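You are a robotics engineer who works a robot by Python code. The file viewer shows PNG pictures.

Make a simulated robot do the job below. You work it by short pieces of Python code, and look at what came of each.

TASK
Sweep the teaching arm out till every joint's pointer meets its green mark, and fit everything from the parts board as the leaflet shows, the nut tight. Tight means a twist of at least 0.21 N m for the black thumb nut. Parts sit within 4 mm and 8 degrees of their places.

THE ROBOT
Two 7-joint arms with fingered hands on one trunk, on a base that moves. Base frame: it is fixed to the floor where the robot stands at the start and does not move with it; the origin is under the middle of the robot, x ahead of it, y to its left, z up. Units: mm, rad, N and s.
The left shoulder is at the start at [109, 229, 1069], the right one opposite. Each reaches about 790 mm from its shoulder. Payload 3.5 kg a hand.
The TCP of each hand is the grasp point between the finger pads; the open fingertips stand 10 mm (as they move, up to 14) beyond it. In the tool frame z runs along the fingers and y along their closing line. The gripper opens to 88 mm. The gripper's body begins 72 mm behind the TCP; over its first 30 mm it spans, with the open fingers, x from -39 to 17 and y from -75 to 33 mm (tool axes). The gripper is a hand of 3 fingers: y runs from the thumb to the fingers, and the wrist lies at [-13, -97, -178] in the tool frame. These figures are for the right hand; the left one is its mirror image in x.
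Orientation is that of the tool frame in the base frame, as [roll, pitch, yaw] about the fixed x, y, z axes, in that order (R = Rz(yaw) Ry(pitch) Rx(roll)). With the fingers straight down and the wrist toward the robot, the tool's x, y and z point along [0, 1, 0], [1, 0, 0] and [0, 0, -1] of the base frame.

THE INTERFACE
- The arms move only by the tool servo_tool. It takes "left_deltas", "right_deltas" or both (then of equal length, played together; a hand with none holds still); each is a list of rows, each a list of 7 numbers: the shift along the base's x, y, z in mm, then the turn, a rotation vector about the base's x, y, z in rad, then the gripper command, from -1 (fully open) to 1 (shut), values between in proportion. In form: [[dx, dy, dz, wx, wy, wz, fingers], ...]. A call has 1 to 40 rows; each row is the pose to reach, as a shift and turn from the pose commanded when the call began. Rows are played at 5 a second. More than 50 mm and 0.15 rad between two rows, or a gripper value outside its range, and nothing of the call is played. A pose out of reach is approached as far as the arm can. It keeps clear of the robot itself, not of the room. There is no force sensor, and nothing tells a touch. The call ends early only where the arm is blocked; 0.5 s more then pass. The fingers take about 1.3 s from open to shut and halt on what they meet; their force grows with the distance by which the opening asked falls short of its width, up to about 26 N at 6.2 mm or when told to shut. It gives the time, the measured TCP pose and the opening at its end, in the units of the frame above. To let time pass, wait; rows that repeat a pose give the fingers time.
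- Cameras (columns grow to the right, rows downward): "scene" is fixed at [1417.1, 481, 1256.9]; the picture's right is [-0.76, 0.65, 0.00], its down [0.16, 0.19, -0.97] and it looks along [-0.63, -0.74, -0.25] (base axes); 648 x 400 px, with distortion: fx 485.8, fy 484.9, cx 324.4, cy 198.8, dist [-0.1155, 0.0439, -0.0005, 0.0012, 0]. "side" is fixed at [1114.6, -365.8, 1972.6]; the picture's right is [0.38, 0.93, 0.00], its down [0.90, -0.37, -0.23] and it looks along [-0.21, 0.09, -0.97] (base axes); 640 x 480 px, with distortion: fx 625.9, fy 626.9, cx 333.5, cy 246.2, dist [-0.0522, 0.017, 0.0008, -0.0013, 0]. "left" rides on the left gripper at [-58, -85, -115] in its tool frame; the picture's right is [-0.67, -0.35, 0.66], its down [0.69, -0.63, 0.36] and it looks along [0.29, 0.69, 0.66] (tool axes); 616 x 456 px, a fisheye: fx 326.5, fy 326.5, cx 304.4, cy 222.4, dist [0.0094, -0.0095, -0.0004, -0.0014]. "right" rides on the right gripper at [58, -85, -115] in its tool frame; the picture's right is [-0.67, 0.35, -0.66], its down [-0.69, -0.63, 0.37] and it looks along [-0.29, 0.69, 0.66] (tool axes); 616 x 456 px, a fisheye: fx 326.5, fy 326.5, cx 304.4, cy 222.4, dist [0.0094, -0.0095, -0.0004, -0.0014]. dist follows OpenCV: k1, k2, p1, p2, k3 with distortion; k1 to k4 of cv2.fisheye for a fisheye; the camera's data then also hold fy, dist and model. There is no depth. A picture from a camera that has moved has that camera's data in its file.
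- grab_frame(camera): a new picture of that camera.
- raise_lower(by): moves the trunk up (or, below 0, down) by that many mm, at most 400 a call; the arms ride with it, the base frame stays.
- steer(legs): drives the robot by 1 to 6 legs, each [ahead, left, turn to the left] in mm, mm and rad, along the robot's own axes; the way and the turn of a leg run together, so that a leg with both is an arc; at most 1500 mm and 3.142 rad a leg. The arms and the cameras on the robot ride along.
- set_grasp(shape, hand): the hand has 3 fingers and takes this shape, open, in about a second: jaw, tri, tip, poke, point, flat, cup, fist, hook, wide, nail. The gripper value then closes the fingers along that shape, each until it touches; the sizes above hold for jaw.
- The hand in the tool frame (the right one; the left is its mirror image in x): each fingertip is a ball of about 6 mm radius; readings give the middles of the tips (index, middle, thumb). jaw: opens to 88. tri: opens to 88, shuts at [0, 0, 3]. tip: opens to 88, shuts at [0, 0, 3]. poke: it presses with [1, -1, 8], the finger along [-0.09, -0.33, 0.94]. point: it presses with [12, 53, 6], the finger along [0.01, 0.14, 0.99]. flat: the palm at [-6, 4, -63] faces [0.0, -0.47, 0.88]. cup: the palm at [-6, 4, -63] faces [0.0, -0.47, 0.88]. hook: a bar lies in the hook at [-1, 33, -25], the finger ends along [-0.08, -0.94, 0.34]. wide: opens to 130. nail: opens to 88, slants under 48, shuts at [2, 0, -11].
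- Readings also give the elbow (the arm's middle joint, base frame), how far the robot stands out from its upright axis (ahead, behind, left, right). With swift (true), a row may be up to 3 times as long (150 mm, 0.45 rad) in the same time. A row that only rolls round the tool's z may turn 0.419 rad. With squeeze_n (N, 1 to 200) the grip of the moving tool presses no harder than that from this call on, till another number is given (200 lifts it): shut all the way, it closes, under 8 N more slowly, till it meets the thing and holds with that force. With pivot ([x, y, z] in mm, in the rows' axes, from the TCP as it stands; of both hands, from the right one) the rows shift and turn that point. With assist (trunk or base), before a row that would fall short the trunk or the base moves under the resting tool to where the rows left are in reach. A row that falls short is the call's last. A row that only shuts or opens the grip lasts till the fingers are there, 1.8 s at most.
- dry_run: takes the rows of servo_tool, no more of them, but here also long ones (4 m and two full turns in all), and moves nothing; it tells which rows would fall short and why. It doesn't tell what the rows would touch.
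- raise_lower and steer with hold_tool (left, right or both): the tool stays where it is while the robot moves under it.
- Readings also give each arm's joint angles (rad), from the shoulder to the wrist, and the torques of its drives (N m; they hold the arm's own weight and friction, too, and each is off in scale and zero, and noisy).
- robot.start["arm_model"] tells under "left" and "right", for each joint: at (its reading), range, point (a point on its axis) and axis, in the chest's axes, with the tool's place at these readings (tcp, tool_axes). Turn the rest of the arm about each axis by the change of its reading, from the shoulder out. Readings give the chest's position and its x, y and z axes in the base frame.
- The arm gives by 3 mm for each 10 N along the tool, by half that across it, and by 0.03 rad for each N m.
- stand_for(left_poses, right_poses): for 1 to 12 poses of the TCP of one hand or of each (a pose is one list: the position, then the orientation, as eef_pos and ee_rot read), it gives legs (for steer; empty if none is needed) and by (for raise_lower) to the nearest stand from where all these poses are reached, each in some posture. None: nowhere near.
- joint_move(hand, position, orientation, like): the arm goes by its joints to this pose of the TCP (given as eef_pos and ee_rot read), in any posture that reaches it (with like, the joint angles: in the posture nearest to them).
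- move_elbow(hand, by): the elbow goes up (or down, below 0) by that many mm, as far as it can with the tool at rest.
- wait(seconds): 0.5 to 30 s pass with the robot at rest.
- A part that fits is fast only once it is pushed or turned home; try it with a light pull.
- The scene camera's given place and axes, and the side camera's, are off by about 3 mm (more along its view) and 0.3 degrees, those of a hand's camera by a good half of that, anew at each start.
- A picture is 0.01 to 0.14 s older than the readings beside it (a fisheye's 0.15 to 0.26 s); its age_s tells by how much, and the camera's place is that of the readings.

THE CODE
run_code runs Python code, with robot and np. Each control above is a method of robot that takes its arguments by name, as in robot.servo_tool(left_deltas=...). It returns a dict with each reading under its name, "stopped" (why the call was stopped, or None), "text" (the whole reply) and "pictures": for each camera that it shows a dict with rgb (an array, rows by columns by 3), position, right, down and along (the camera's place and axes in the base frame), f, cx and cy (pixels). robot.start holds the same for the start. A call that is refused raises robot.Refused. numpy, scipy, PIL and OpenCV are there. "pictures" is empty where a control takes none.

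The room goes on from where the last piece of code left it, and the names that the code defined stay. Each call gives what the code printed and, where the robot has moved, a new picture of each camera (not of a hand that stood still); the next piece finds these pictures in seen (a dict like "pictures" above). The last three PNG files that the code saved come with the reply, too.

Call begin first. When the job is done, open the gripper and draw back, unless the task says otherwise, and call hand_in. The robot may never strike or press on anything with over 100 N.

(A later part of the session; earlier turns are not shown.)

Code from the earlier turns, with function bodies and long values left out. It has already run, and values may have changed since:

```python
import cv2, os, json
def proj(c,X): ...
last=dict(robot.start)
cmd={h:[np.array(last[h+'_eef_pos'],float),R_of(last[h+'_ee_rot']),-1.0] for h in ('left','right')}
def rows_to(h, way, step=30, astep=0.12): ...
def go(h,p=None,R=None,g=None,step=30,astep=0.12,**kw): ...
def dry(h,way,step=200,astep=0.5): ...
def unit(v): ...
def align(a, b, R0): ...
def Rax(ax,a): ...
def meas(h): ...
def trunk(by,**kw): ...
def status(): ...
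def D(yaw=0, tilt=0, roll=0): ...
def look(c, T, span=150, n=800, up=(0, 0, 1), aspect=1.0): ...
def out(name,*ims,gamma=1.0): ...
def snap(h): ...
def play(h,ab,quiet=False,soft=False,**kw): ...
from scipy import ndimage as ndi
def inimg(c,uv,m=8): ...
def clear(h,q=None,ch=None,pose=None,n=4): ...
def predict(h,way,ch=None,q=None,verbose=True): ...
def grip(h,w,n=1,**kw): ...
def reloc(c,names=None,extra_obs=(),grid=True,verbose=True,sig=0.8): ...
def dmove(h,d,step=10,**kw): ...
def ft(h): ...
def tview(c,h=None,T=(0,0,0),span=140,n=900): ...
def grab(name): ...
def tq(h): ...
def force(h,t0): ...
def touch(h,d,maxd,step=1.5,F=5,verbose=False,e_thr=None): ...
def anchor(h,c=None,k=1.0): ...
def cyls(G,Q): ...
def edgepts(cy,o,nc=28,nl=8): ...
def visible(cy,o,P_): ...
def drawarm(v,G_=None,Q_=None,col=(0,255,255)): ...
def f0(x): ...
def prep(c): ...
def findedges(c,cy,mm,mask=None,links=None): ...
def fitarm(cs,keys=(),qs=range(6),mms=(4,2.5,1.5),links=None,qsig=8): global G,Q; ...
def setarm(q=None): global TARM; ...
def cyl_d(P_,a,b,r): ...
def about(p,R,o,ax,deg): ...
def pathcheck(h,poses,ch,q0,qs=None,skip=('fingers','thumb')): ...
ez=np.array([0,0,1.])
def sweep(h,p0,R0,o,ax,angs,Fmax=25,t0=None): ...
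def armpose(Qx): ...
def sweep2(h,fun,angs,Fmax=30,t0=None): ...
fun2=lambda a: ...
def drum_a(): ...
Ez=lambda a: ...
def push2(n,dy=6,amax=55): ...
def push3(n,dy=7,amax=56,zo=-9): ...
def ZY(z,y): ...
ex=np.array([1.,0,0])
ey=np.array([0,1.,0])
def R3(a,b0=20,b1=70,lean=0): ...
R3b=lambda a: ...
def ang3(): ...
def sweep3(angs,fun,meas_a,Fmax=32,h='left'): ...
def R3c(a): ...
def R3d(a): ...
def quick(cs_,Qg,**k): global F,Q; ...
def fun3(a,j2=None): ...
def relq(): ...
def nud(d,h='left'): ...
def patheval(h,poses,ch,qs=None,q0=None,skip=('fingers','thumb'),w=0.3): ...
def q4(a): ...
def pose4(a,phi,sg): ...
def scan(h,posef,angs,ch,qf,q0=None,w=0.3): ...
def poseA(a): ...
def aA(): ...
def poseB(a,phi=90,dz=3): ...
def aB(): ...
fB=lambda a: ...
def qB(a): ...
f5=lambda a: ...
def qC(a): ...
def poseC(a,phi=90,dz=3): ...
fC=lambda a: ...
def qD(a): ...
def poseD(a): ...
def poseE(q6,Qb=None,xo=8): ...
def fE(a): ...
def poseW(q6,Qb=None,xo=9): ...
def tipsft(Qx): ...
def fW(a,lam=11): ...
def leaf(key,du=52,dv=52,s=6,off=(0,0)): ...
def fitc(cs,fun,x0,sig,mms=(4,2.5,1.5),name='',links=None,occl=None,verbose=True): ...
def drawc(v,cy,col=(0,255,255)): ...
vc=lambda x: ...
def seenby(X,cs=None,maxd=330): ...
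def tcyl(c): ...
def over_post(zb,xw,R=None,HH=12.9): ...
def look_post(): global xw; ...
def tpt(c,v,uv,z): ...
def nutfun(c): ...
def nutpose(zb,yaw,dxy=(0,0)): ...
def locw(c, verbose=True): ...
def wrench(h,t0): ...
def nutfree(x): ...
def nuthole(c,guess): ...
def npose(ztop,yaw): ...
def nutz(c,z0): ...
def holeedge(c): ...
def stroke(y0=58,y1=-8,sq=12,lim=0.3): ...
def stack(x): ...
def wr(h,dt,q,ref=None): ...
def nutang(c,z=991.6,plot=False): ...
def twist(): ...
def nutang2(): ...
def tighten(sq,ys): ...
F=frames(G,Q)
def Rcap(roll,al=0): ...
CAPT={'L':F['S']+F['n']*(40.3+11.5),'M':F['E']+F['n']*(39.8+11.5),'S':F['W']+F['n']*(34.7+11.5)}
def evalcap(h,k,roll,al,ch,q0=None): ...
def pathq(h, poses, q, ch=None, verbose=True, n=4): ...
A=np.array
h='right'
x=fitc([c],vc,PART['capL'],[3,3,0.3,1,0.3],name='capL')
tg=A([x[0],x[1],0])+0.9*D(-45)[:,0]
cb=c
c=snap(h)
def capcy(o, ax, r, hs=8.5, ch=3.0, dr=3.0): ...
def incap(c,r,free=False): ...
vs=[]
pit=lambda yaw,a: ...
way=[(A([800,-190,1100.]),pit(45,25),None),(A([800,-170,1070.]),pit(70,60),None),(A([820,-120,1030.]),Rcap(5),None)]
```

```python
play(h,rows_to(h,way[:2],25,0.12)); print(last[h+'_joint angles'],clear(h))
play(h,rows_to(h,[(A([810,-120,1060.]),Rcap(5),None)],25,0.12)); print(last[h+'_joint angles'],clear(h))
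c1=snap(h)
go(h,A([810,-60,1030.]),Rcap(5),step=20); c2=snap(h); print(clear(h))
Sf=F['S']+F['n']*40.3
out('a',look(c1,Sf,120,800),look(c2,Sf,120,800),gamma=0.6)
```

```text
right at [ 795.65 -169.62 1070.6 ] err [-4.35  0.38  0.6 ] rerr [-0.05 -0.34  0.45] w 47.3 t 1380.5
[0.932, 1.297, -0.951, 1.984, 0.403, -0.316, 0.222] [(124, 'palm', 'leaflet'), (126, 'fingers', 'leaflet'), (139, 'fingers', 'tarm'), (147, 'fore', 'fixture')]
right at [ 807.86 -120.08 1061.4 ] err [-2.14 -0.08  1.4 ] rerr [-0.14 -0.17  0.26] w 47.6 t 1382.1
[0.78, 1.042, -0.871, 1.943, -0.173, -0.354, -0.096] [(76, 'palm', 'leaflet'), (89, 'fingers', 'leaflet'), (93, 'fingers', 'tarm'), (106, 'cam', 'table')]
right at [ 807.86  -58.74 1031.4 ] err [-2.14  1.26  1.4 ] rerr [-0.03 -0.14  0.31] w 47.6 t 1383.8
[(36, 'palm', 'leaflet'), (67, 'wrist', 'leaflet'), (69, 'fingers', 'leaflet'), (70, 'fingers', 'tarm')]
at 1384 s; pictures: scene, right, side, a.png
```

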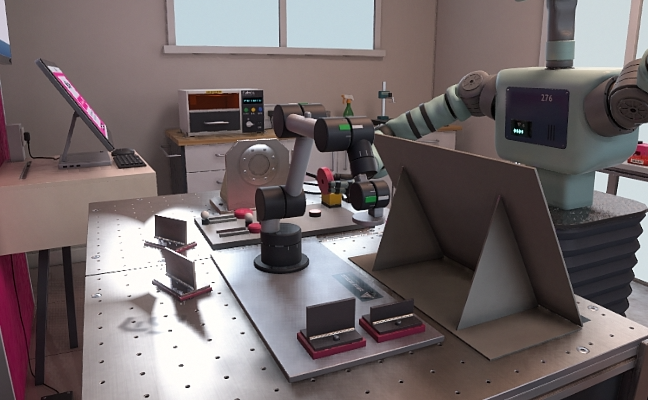

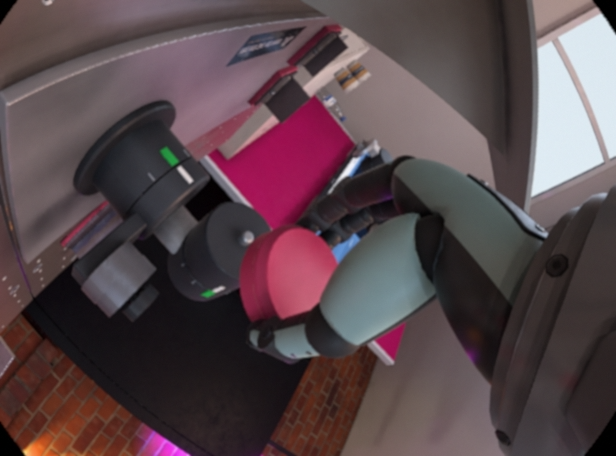

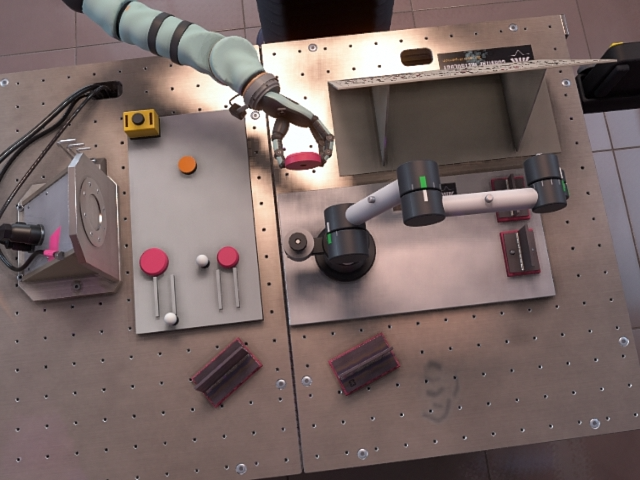

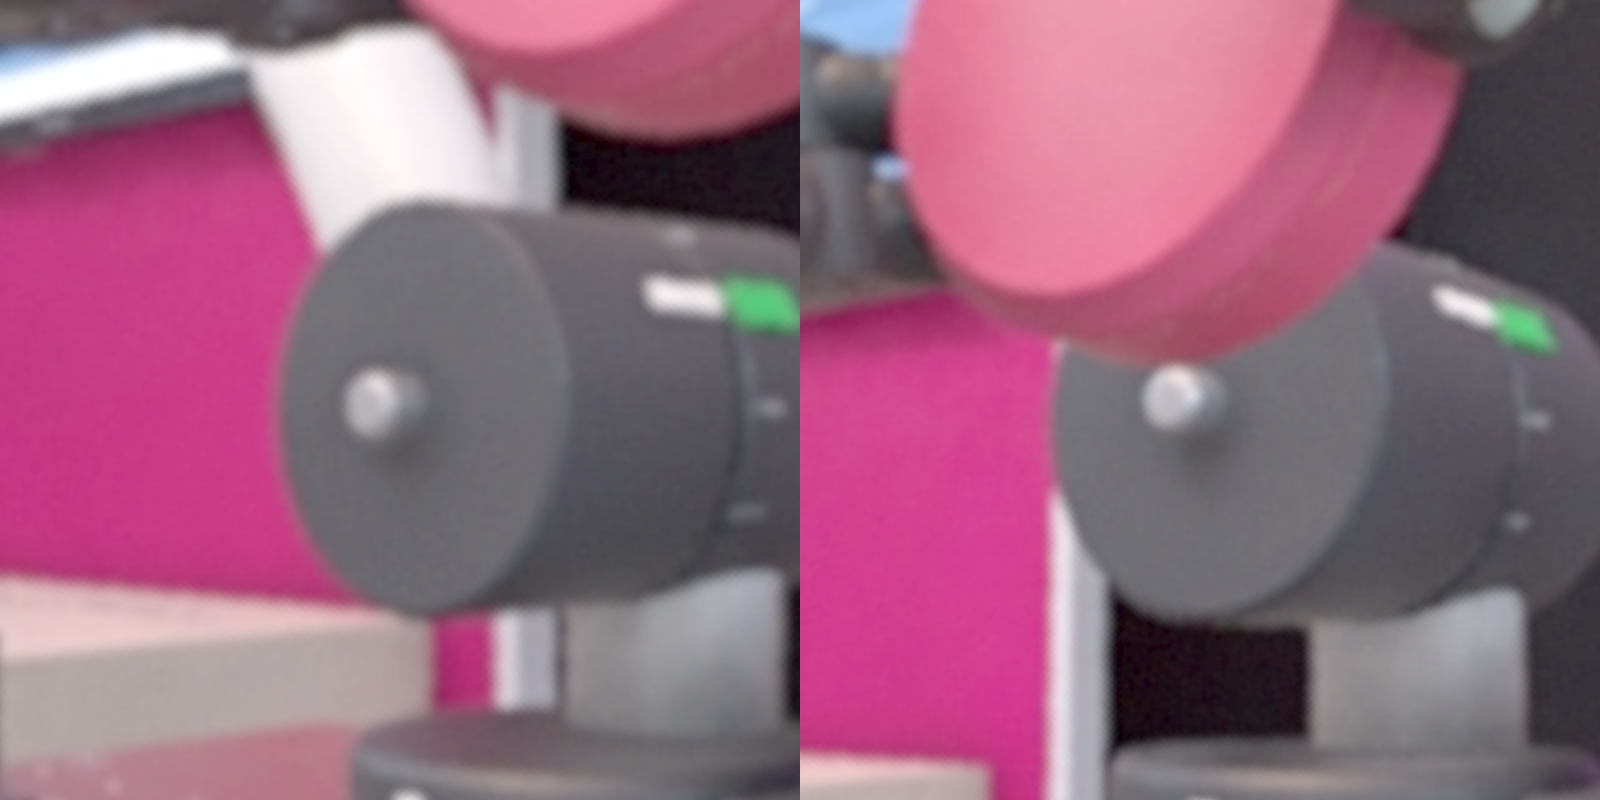

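```python
def redmask(c,U):
    im=c['rgb'].astype(float); r=im[...,0];g=im[...,1];b=im[...,2]
    m=((r>1.5*g)&(r>1.25*b)&(r>50)).astype(np.uint8)
    return m
def nearred(c,U,k=2):
    m=cv2.dilate(redmask(c,U),np.ones((2*k+1,2*k+1),np.uint8)); return m[np.round(U[:,1]).astype(int),np.round(U[:,0]).astype(int)]>0
def drumcy(r,L=38,sr=5.2,sl=8):
    def fun(x):
        o=A(x[:3]); return [(o,o-F['n']*L,r),(o+F['n']*0.1,o+F['n']*(x[4] if len(x)>3 else sl),x[3] if len(x)>3 else sr)]
    return fun
notred=lambda c,U: ~nearred(c,U,2)
vs=[]
for cc in (c1,c2):
    xd=fitc([cc],drumcy(31.2),[*Sf,5.2,8],[3,3,3,1,2],name='drum',occl=notred)
    v=look(cc,Sf,90,600); drawc(v,drumcy(31.2)(xd)); vs.append(v)
xx=fitc([c2],incap(c2,28.6,True),[-2.5,-0.6,6.3,0,0,11,3.5,3.5],[2,2,1,.05,.05,.5,1,1],mms=(2,1.5,1),name='in hand',occl=nearred)
v=tview(c2,T=(0,0,3),span=80,n=700); drawc(v,incap(c2,28.6,True)(xx)); vs.append(v)
out('a',*vs,gamma=0.7); ft(h)
out('b',look(grab('side'),cmd[h][0],140,700),look(grab('scene'),cmd[h][0],140,700))
```

```text
drum [ 885.57   -7.22 1017.46    4.46    6.76] n [101] med px 0.31
drum [ 870.02  -13.21 1015.68    4.6     1.98] n [66] med px 0.34
in hand [-3.3  -0.92  6.42  0.11  0.   11.22  4.07  2.87] n [62] med px 0.14
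right tips [[4.4, 30.7, 3.1], [-8.6, 32.3, 3.6], [1.0, -30.3, 2.1]] w 47.6 tq [11.69, 5.16, 5.72, 2.82, -0.18, 0.0, -0.03]
at 1384 s; pictures: a.png, b.png
```

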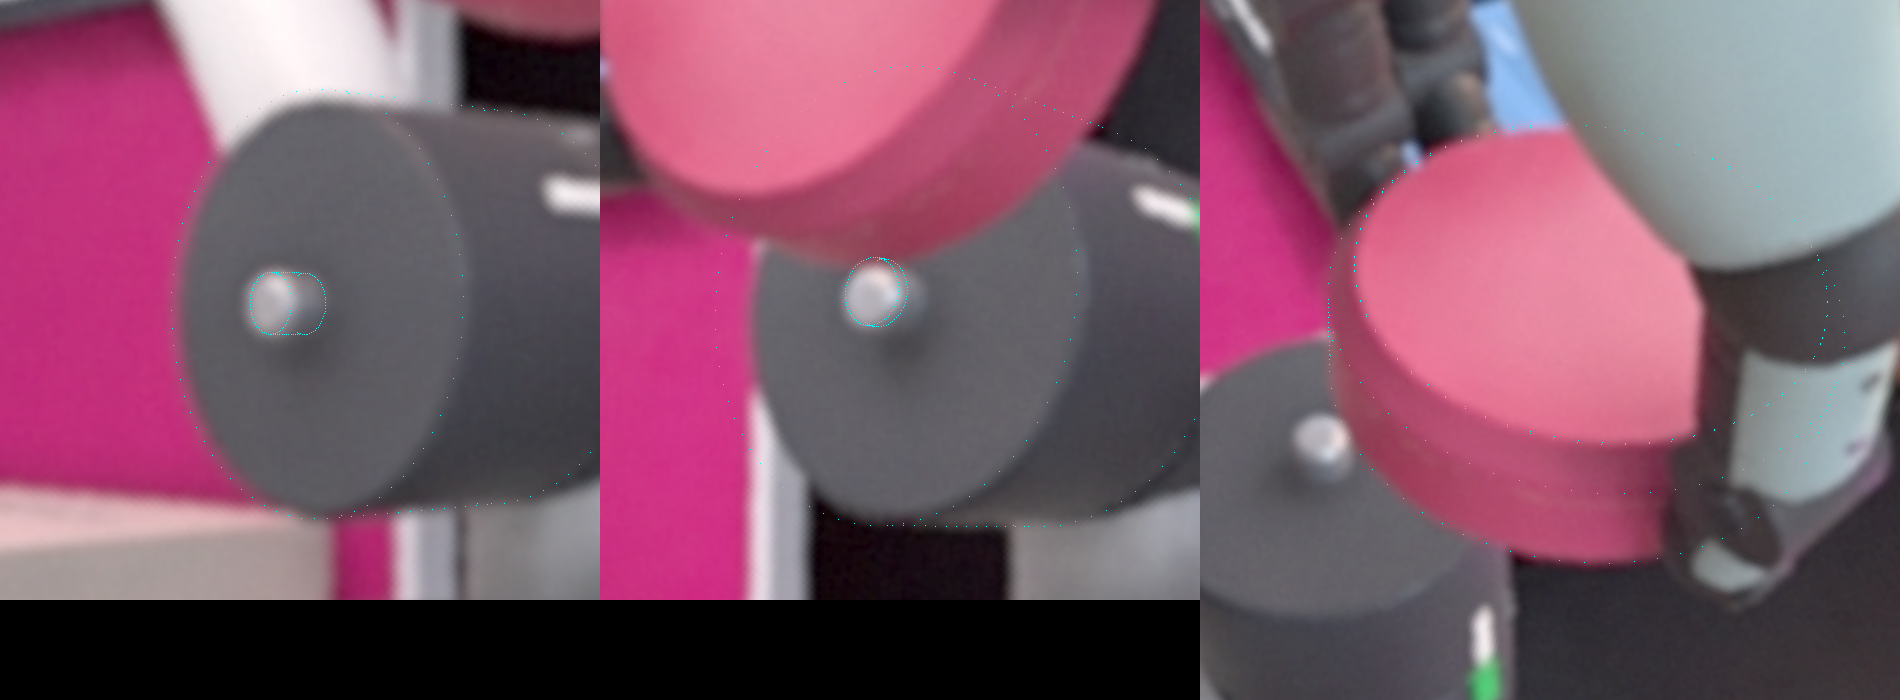

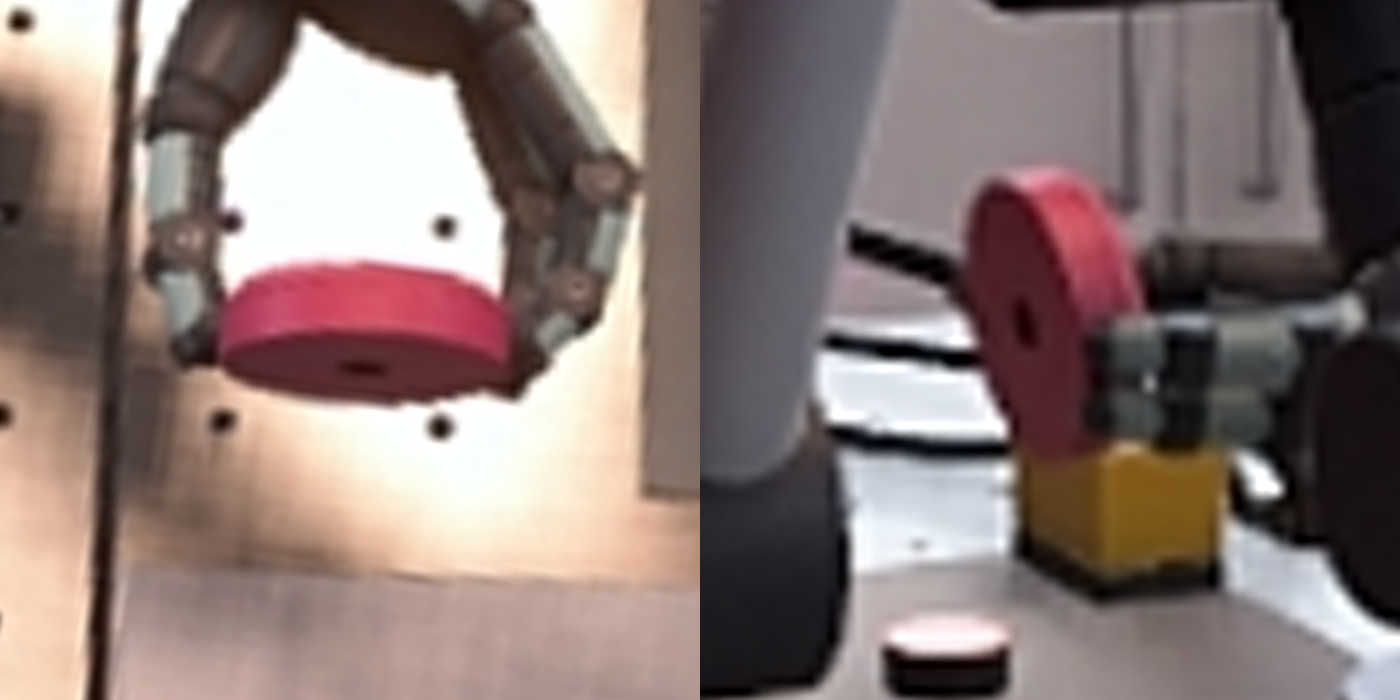

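```python
def escore(c,cy,offs,occl=None,links=None):
    o=c['position']; P_,T_,I=edgepts(cy,o,48,8); m=visible(cy,o,P_); uv=proj(c,P_); m&=inimg(c,uv,14)
    if links is not None: m&=np.isin(I,links)
    P_,T_,uv=P_[m],T_[m],uv[m]
    t=proj(c,P_+T_*0.5)-uv; nr=np.c_[-t[:,1],t[:,0]]; nr/=np.maximum(np.linalg.norm(nr,axis=1),1e-6)[:,None]
    im=prep(c); U=proj(c,(P_[None]+offs[:,None]).reshape(-1,3)).reshape(len(offs),-1,2)
    smp=lambda U:np.stack([ndi.map_coordinates(im[...,k],[U[...,1],U[...,0]],order=1,mode='nearest') for k in range(3)],-1)
    g=np.minimum(np.linalg.norm(smp(U+0.6*nr)-smp(U-0.6*nr),axis=-1),0.06)
    if occl is not None:
        k=occl(c,np.clip(U.reshape(-1,2),0,[615,455])).reshape(g.shape); g=np.where(k,g,0.012)
    return g.mean(1)
def coarse(cs,cy,rng=6,st=1.0,occl=None,dirs=None,links=None):
    if dirs is None:
        d=unit(cy[0][0]-cs[0]['position']); e1=unit(np.cross(d,[0.01,0.02,1])); dirs=[e1,np.cross(d,e1)]
    g=np.arange(-rng,rng+.01,st); offs=np.stack(np.meshgrid(*[g]*len(dirs)),-1).reshape(-1,len(dirs))@A(dirs)
    s=sum(escore(c,cy,offs,occl,links) for c in cs); return offs[s.argmax()]
def fitdrum(cs,X0,r,sig=1.5,name='drum',sr=5,sl=8):
    f=drumcy(r,sr=sr,sl=sl); o=coarse(cs,f(X0),6,0.75,notred)
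    return fitc(cs,f,X0+o,sig,mms=(1.5,1.2,1.0),name=name,occl=notred)
vs=[]
for cc in (c1,c2):
    xd=fitdrum([cc],Sf,31.2); print(xd-Sf, unit(Sf-cc['position']))
    v=look(cc,Sf,90,900); drawc(v,drumcy(31.2,sr=5)(xd)); vs.append(v)
out('a',*vs,gamma=0.7)
for cc in (c1,c2): d=reloc(cc,names=[])
```

```text
drum [ 891.45   -1.99 1017.31] n [98] med px 0.3
[ 0.78 -1.41 -0.87] [0.68 0.73 0.02]
drum [ 886.68   -4.3  1017.59] n [66] med px 0.28
[-3.99 -3.72 -0.59] [0.78 0.6  0.14]
reloc n 1 [-0.67  1.   -0.17] [ 0.02  0.02 -0.  ] rms 0.07502812945290131 tcp [ 807.54 -118.47 1061.3 ] tcp-cmd [-2.46  1.53  1.3 ]
no landmarks
at 1384 s; pictures: a.png
```

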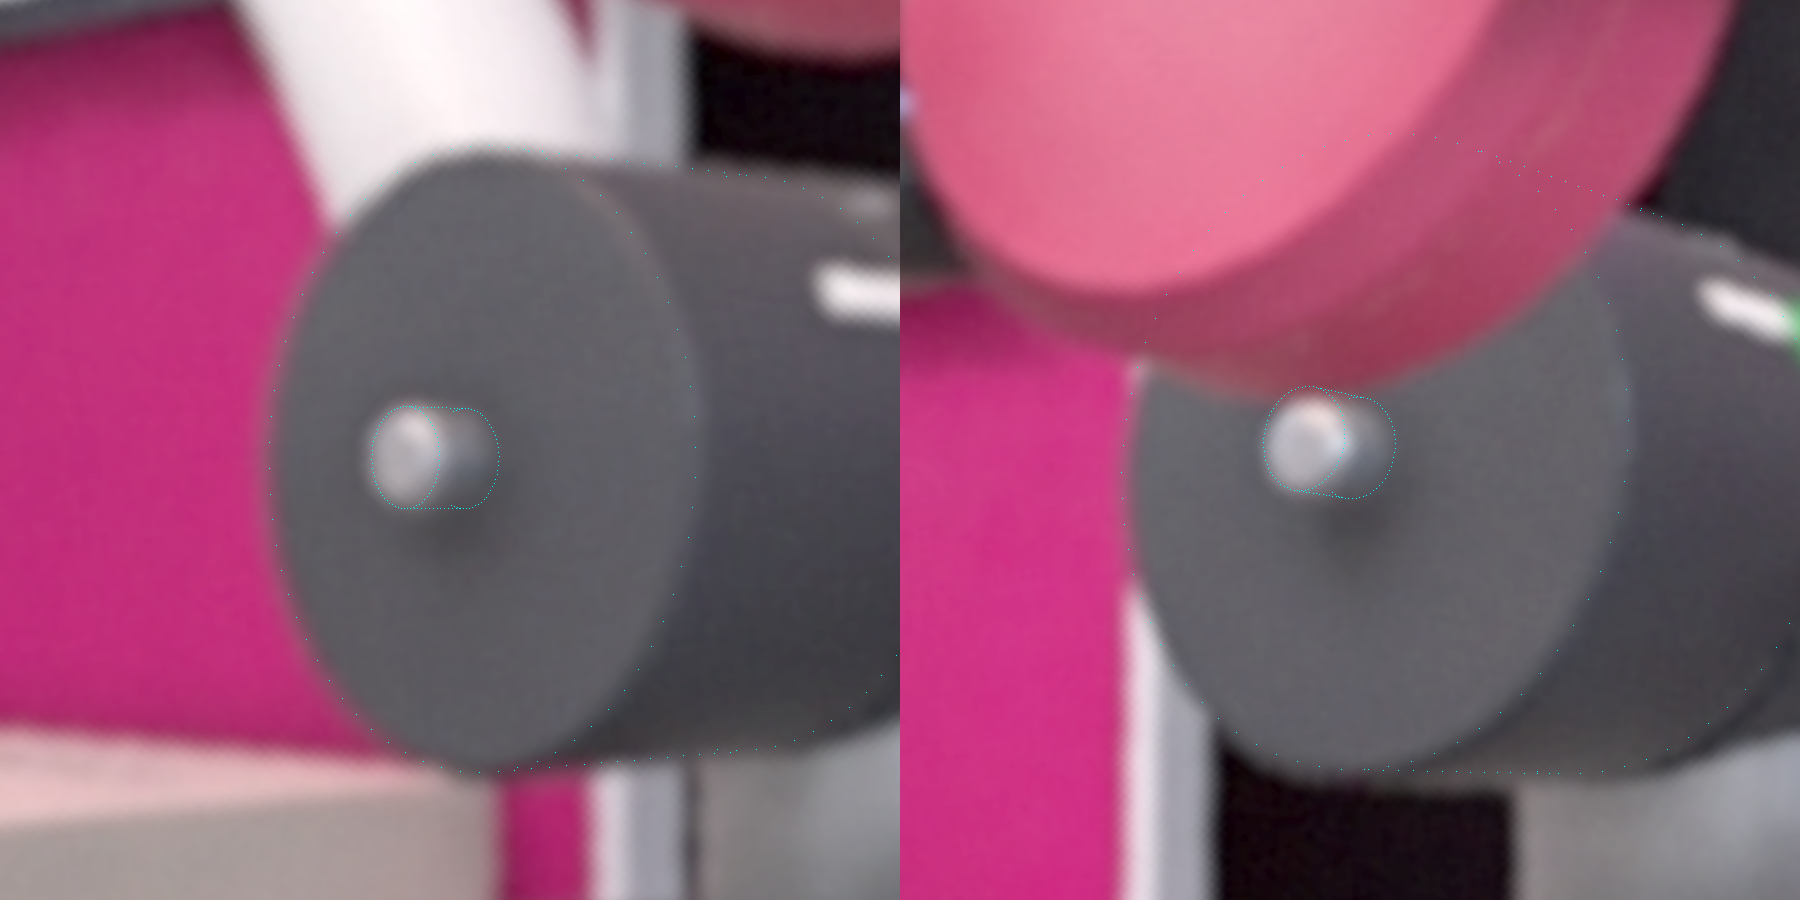

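```python
CAPD=(11.2,4.0,2.9)
def capfit(c,r,x0,draw_=None):
    xx=fitc([c],incap(c,r),x0,[1.5,1.5,0.15,.08,.03],mms=(2,1.3,1),name='in hand',occl=nearred)
    if draw_ is not None: drawc(draw_,incap(c,r)(xx))
    return xx
def cappose(xx,X,gap,R0):
    R=align(unit(A([xx[3],xx[4],1.])),-F['n'],R0); return X+F['n']*gap-R@xx[:3],R
XH=capfit(c2,28.6,[-3.9,0,7.6,0.11,0])
XS=A([890.7,-1.8,1017.8])
anchor(h,c2)
p,R=cappose(XH,XS,22,Rcap(5)); print(p)
predict(h,[(p+[0,-50,0],R,None),(p,R,None)])
play(h,rows_to(h,[(p+[0,-50,0],R,None),(p,R,None)],12,0.05)); print(clear(h))
c=snap(h); v=look(c,XS+F['n']*15,130,900)
XH=capfit(c,28.6,XH,v)
def fitdrum2(c,X0,r,v=None,rng=4):
    f=lambda x:drumcy(r)(A([X0[0],x[0],x[1]]))[:1]
    o=coarse([c],f(X0[1:]),rng,0.5,notred,dirs=[ey,ez])
    x=fitc([c],f,X0[1:]+o[1:],1.0,mms=(1.5,1.2,1.0),name='drum',occl=notred)
    if v is not None: drawc(v,f(x),(0,255,0))
    return A([X0[0],x[0],x[1]])
Xd=fitdrum2(c,XS,31.0,v); hole=c['tool'][0]+c['tool'][1]@XH[:3]; print('hole',hole,'drum',Xd,'axis',c['tool'][1]@unit(A([XH[3],XH[4],1])))
out('a',v,look(grab('side'),XS+F['n']*15,130,900),gamma=0.7)
```

```text
in hand [-3.54  0.12  7.58  0.12  0.01] n [63] med px 0.15
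[ 861.59   -2.04 1013.41]
pred right err 0.0 margin 0.81 q [ 0.79  0.5  -0.82  1.49 -0.61 -0.26 -0.13] elbow [ 480.15 -300.96 1016.46] [(13, 'fingers', 'tarm'), (18, 'thumb', 'tarm'), (35, 'wrist', 'leaflet'), (41, 'palm', 'sup1')]
right at [ 860.3    -1.91 1013.  ] err [-1.29  0.13 -0.41] rerr [-0.23  0.33 -0.14] w 47.6 t 1386.9
[(16, 'fingers', 'tarm'), (22, 'thumb', 'tarm'), (31, 'wrist', 'leaflet'), (40, 'palm', 'sup1')]
in hand [-2.41  0.12  7.56  0.14  0.02] n [64] med px 0.17
drum [  -2.3 1015. ] n [29] med px 0.31
hole [ 868.14   -2.   1016.07] drum [ 890.7   -2.3 1015. ] axis [ 1.   -0.   -0.03]
at 1387 s; pictures: scene, right, side, a.png
```

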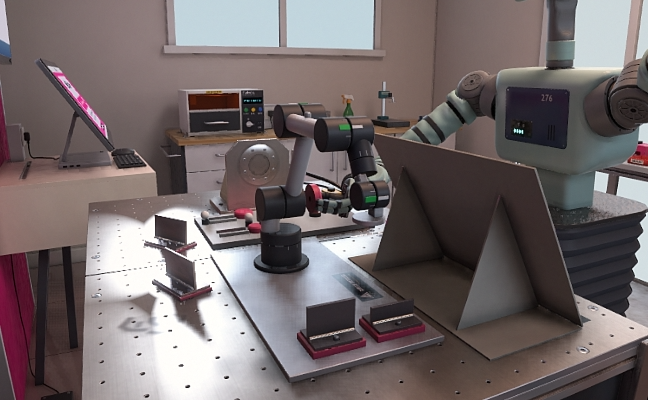

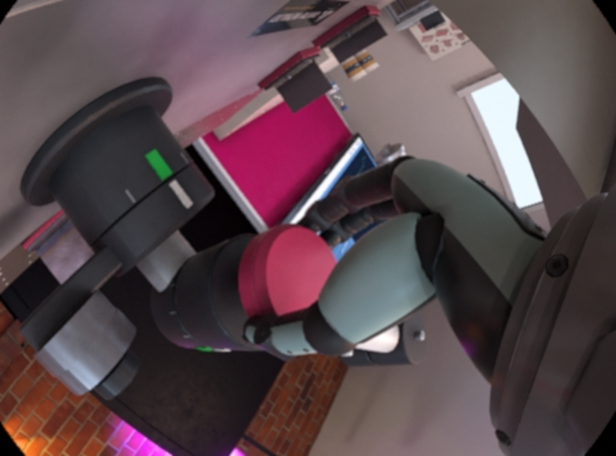

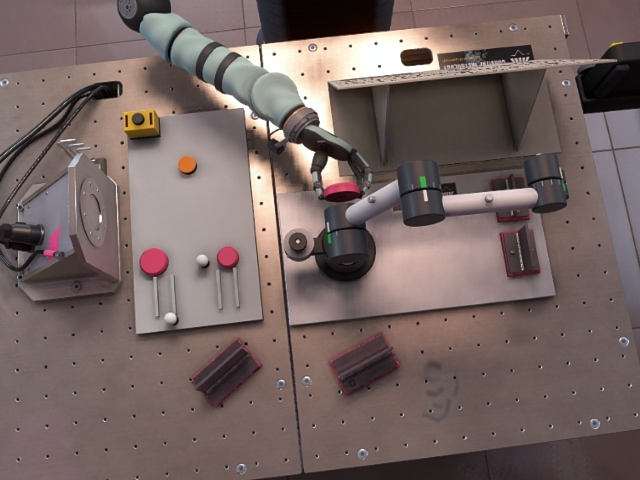

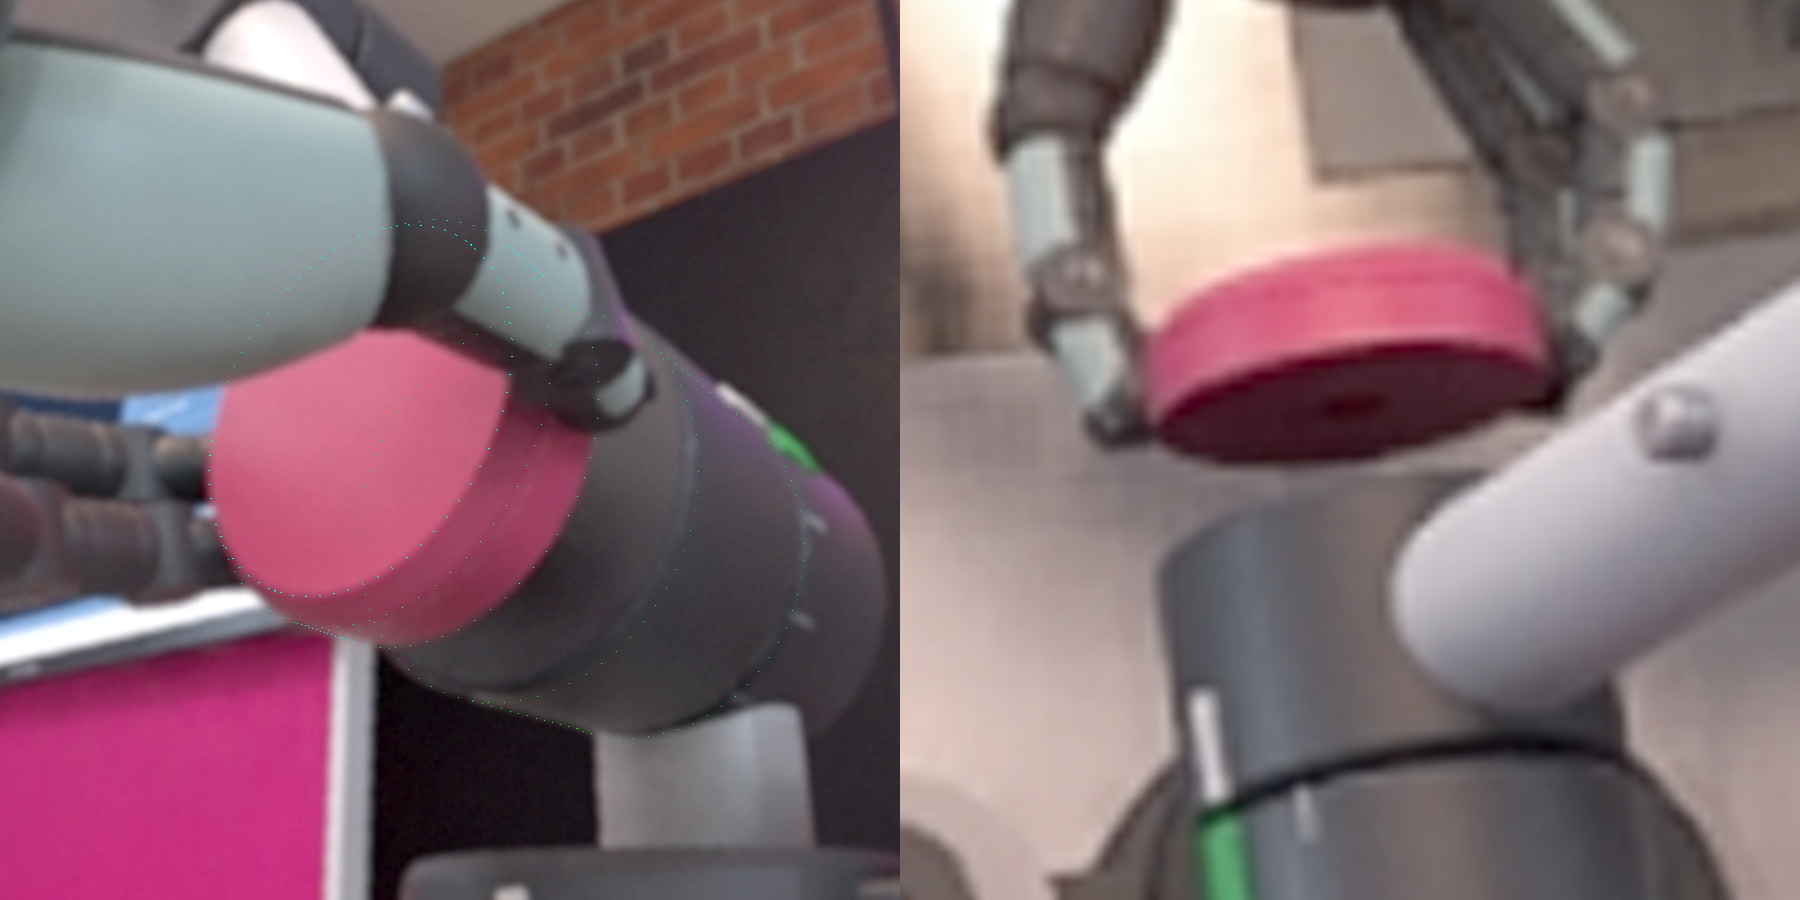

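```python
sd=grab('side'); ax=c['tool'][1]@unit(A([XH[3],XH[4],1]))
fc=lambda x:capcy(A([x[0],x[1],hole[2]]),unit(A([1,x[2],x[3]])),28.6,*CAPD)
o=coarse([sd],fc([hole[0],hole[1],0,-.03]),5,0.5,dirs=[ex,ey])
xc=fitc([sd],fc,[hole[0]+o[0],hole[1]+o[1],0,-.03],[2,2,.05,.05],mms=(2.5,2,2),name='cap side')
fd=lambda x:[(A([x[0],x[1],1017.5]),A([x[0],x[1],1017.5])-F['n']*39,31.0),(A([x[0],x[1],1017.5])-F['n']*41,A([x[0],x[1],1017.5])-F['n']*80,31.0)]
o=coarse([sd],fd(XS[:2]),5,0.5,dirs=[ex,ey])
xd=fitc([sd],fd,XS[:2]+o[:2],[2,2],mms=(2.5,2,2),name='drum side')
v=look(sd,XS+F['n']*0,130,900); drawc(v,fc(xc)); drawc(v,fd(xd),(0,255,0))
fd2=lambda x:[(A([x[0],x[1],x[2]]),A(x[:3])-F['n']*39,x[3]),(A(x[:3])-F['n']*41,A(x[:3])-F['n']*80,x[3])]
xd2=fitc([c],fd2,[890.7,-2,1016.5,31],[.7,2,2,.3],mms=(2,1.5,1),name='drum right',occl=notred)
v2=look(c,XS-F['n']*15,130,900); 
im=v2['rgb'].astype(float); v2['rgb']=np.clip((im-20)*2.2,0,255).astype(np.uint8); drawc(v2,fd2(xd2),(0,255,0))
out('a',v,v2,gamma=0.8)
```

```text
cap side [868.39  -0.34   0.    -0.01] n [103] med px 0.2
drum side [890.16  -0.31] n [89] med px 0.29
drum right [ 890.56   -0.46 1017.67   32.91] n [67] med px 0.37
at 1387 s; pictures: a.png
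```

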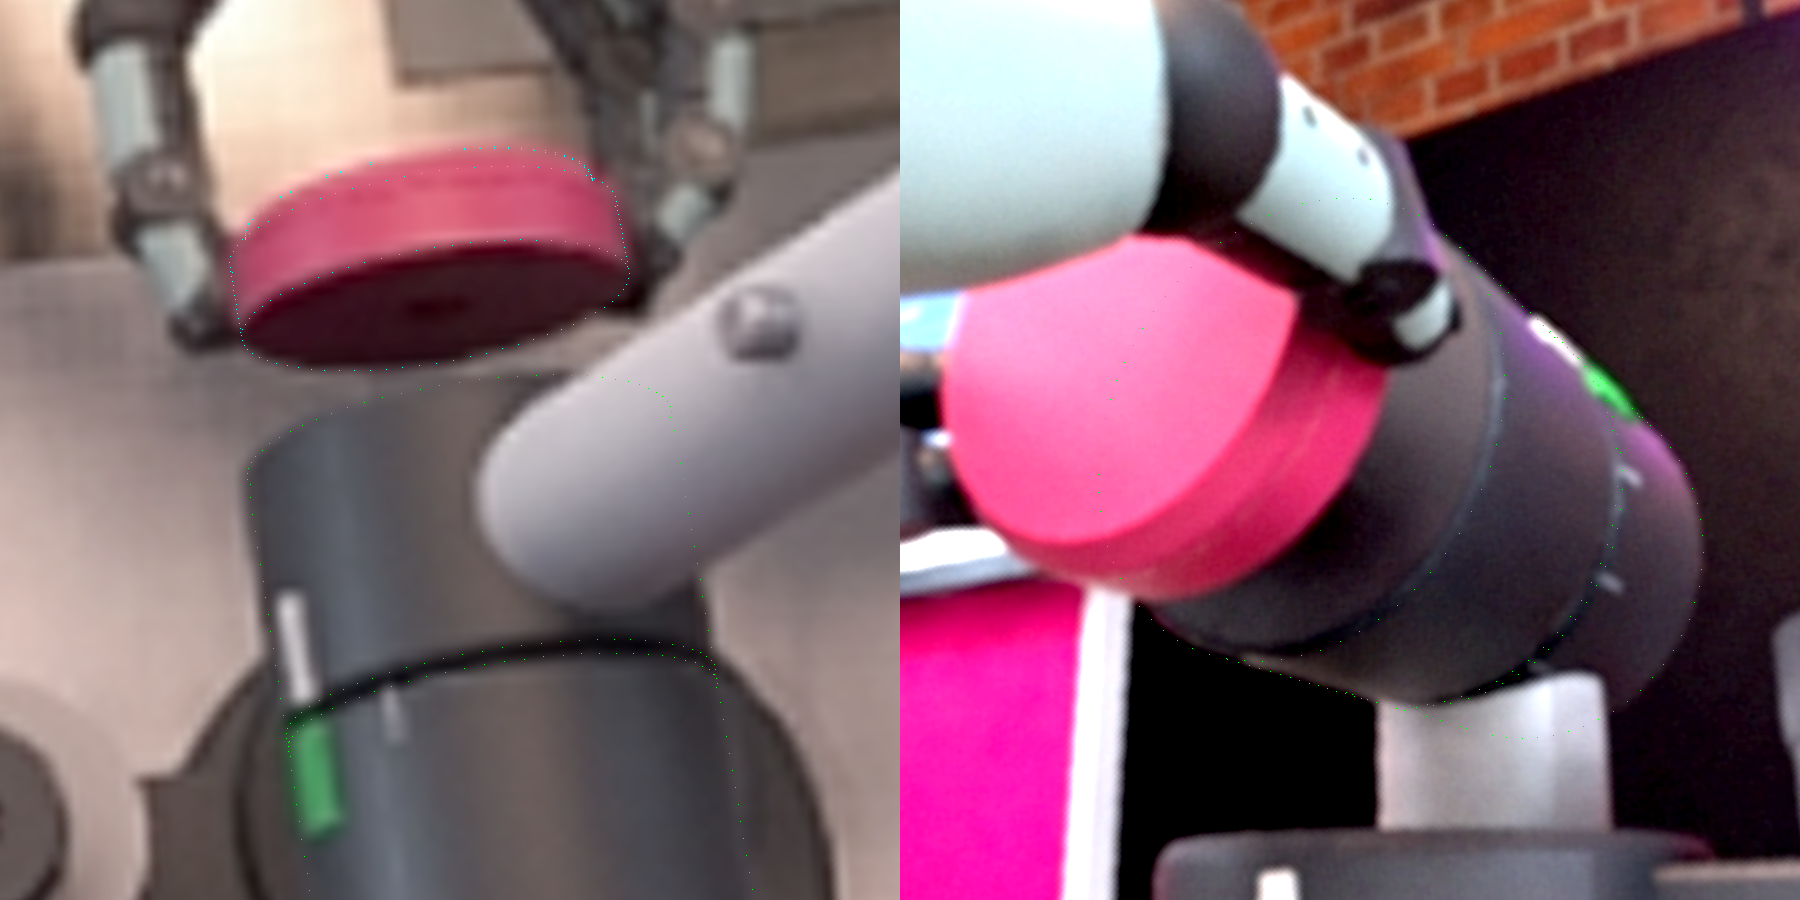

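```python
Rn=align(unit(A([XH[3],XH[4],1.])),-F['n'],cmd[h][1])
hole_cmd=cmd[h][0]+cmd[h][1]@XH[:3]
go(h,hole_cmd-F['n']*11-Rn@XH[:3],Rn,step=4)
c=snap(h); XH=capfit(c,28.6,XH); hole=c['tool'][0]+c['tool'][1]@XH[:3]
xd2=fitc([c],fd2,[890.7,-1,1017,32],[.7,2,2,.05],mms=(2,1.5,1),name='drum right',occl=notred); print('hole',hole,'tangential',(xd2[1:3]-hole[1:])@[-0.57,0.82])
r=touch(h,-F['n'],16,step=1.0,F=7,verbose=True)
c=snap(h); v=look(c,XS+F['n']*5,120,900); XH2=capfit(c,28.6,XH,v); print('hole',c['tool'][0]+c['tool'][1]@XH2[:3]); ft(h)
out('a',v,look(grab('side'),XS+F['n']*0,130,900),gamma=0.7)
```

```text
right at [ 870.85   -2.44 1011.5 ] err [-1.82 -0.38 -1.74] rerr [-0.33  0.43 -0.08] w 47.7 t 1388.4
in hand [-2.5   0.12  7.55  0.15  0.02] n [54] med px 0.23
drum right [ 884.58   -2.82 1015.93   32.  ] n [71] med px 0.33
hole [ 878.48   -2.26 1015.9 ] tangential 0.34468598123430566
touch [(1.0, -0.2, -1.8), (2.0, 1.6, -0.8), (3.0, 0.9, -1.5), (4.0, -0.5, -0.8), (5.0, 1.3, -1.6), (6.0, 1.3, -1.0), (7.0, -0.1, -1.8), (8.0, 0.7, -1.2), (9.0, 5.6, -0.6), (10.0, 5.9, 1.0), (11.0, 7.7, 1.7), (12.0, 10.7, 2.4)] at [ 880.41   -1.69 1012.8 ]
in hand [-2.91  0.26  7.54  0.16  0.03] n [65] med px 0.13
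hole [ 887.75   -1.95 1017.16]
right tips [[4.4, 30.7, 3.1], [-9.4, 32.0, 1.7], [0.3, -29.4, 3.0]] w 47.6 tq [15.85, 3.93, 7.95, 2.71, -0.48, -0.87, -0.25]
at 1395 s; pictures: scene, right, side, a.png
```

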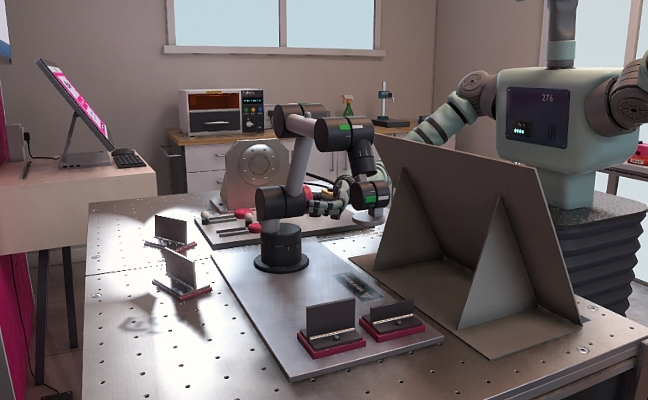

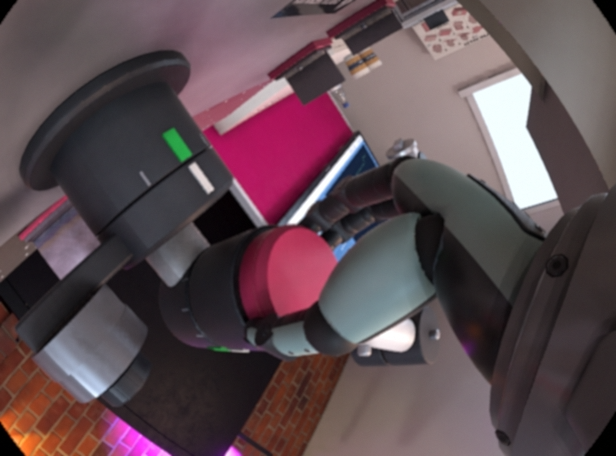

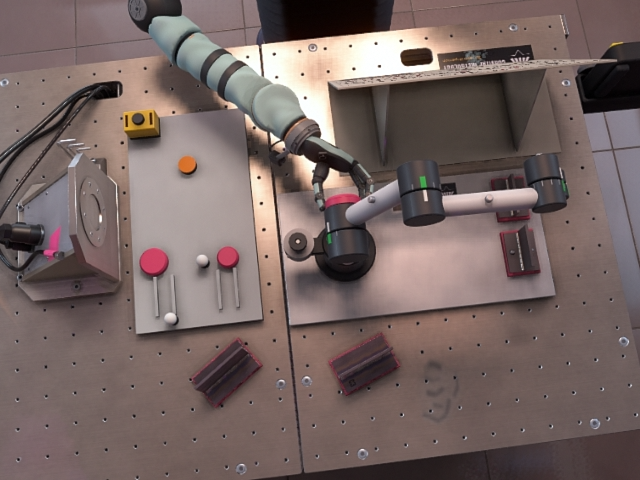

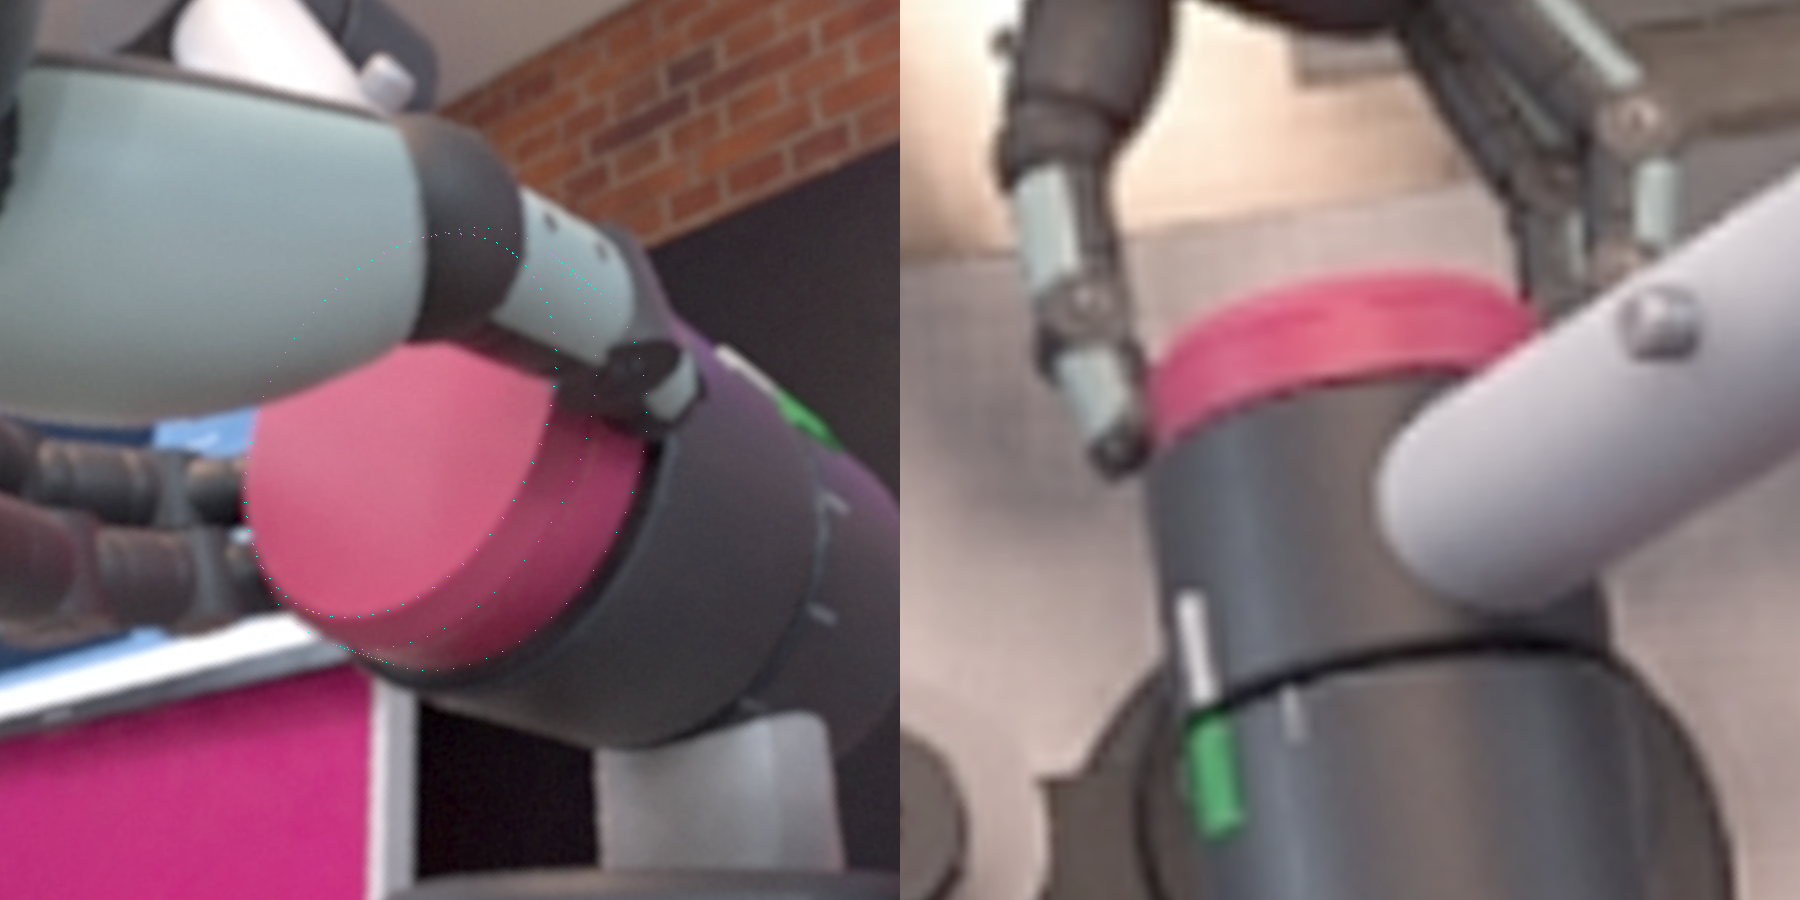

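```python
def sidegap(X,rc,rd,Ld=39,v=False):
    sd=grab('side')
    def f(x):
        o=A([x[0],x[1],X[2]]); return capcy(o+F['n']*x[2]+ey*x[3],-F['n'],rc,*CAPD)+[(o,o-F['n']*(Ld),rd),(o-F['n']*(Ld+2),o-F['n']*(2*Ld),rd)]
    x=fitc([sd],f,[X[0],X[1]+1,1.5,0],[2,2,3,2],mms=(3,2.5,2),name='side x,y,gap,dy')
    vv=look(sd,X,110,700); drawc(vv,f(x)); return vv
v1=sidegap(XS,28.6,31.2)
t0=tq(h); log=[]
for i in range(5):
    dmove(h,-F['n']*1.0,quiet=True); log.append((round(force(h,t0)[0],1),meas(h)[0][0].round(1)))
print(log)
c=snap(h); v=look(c,XS+F['n']*5,110,700); XH2=capfit(c,28.6,XH,v); print('hole',c['tool'][0]+c['tool'][1]@XH2[:3]); ft(h)
v2=sidegap(XS,28.6,31.2)
out('a',v1,v2,gamma=0.7); out('b',v,gamma=0.6)
```

```text
side x,y,gap,dy [891.79  -0.48   3.92   0.57] n [162] med px 0.33
[(np.float64(1.2), np.float64(882.8)), (np.float64(2.5), np.float64(883.0)), (np.float64(5.2), np.float64(883.1)), (np.float64(7.4), np.float64(881.3)), (np.float64(7.7), np.float64(881.6))]
in hand [-2.73  0.02  7.54  0.17  0.02] n [63] med px 0.1
hole [ 888.81   -1.32 1016.74]
right tips [[4.6, 29.6, 1.7], [-8.2, 32.2, 3.2], [0.8, -30.3, 1.5]] w 47.2 tq [18.33, 4.52, 9.77, 2.36, -0.38, -1.69, -0.29]
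side x,y,gap,dy [891.57  -0.37   2.7    0.3 ] n [160] med px 0.36
at 1398 s; pictures: scene, side, a.png, b.png
```

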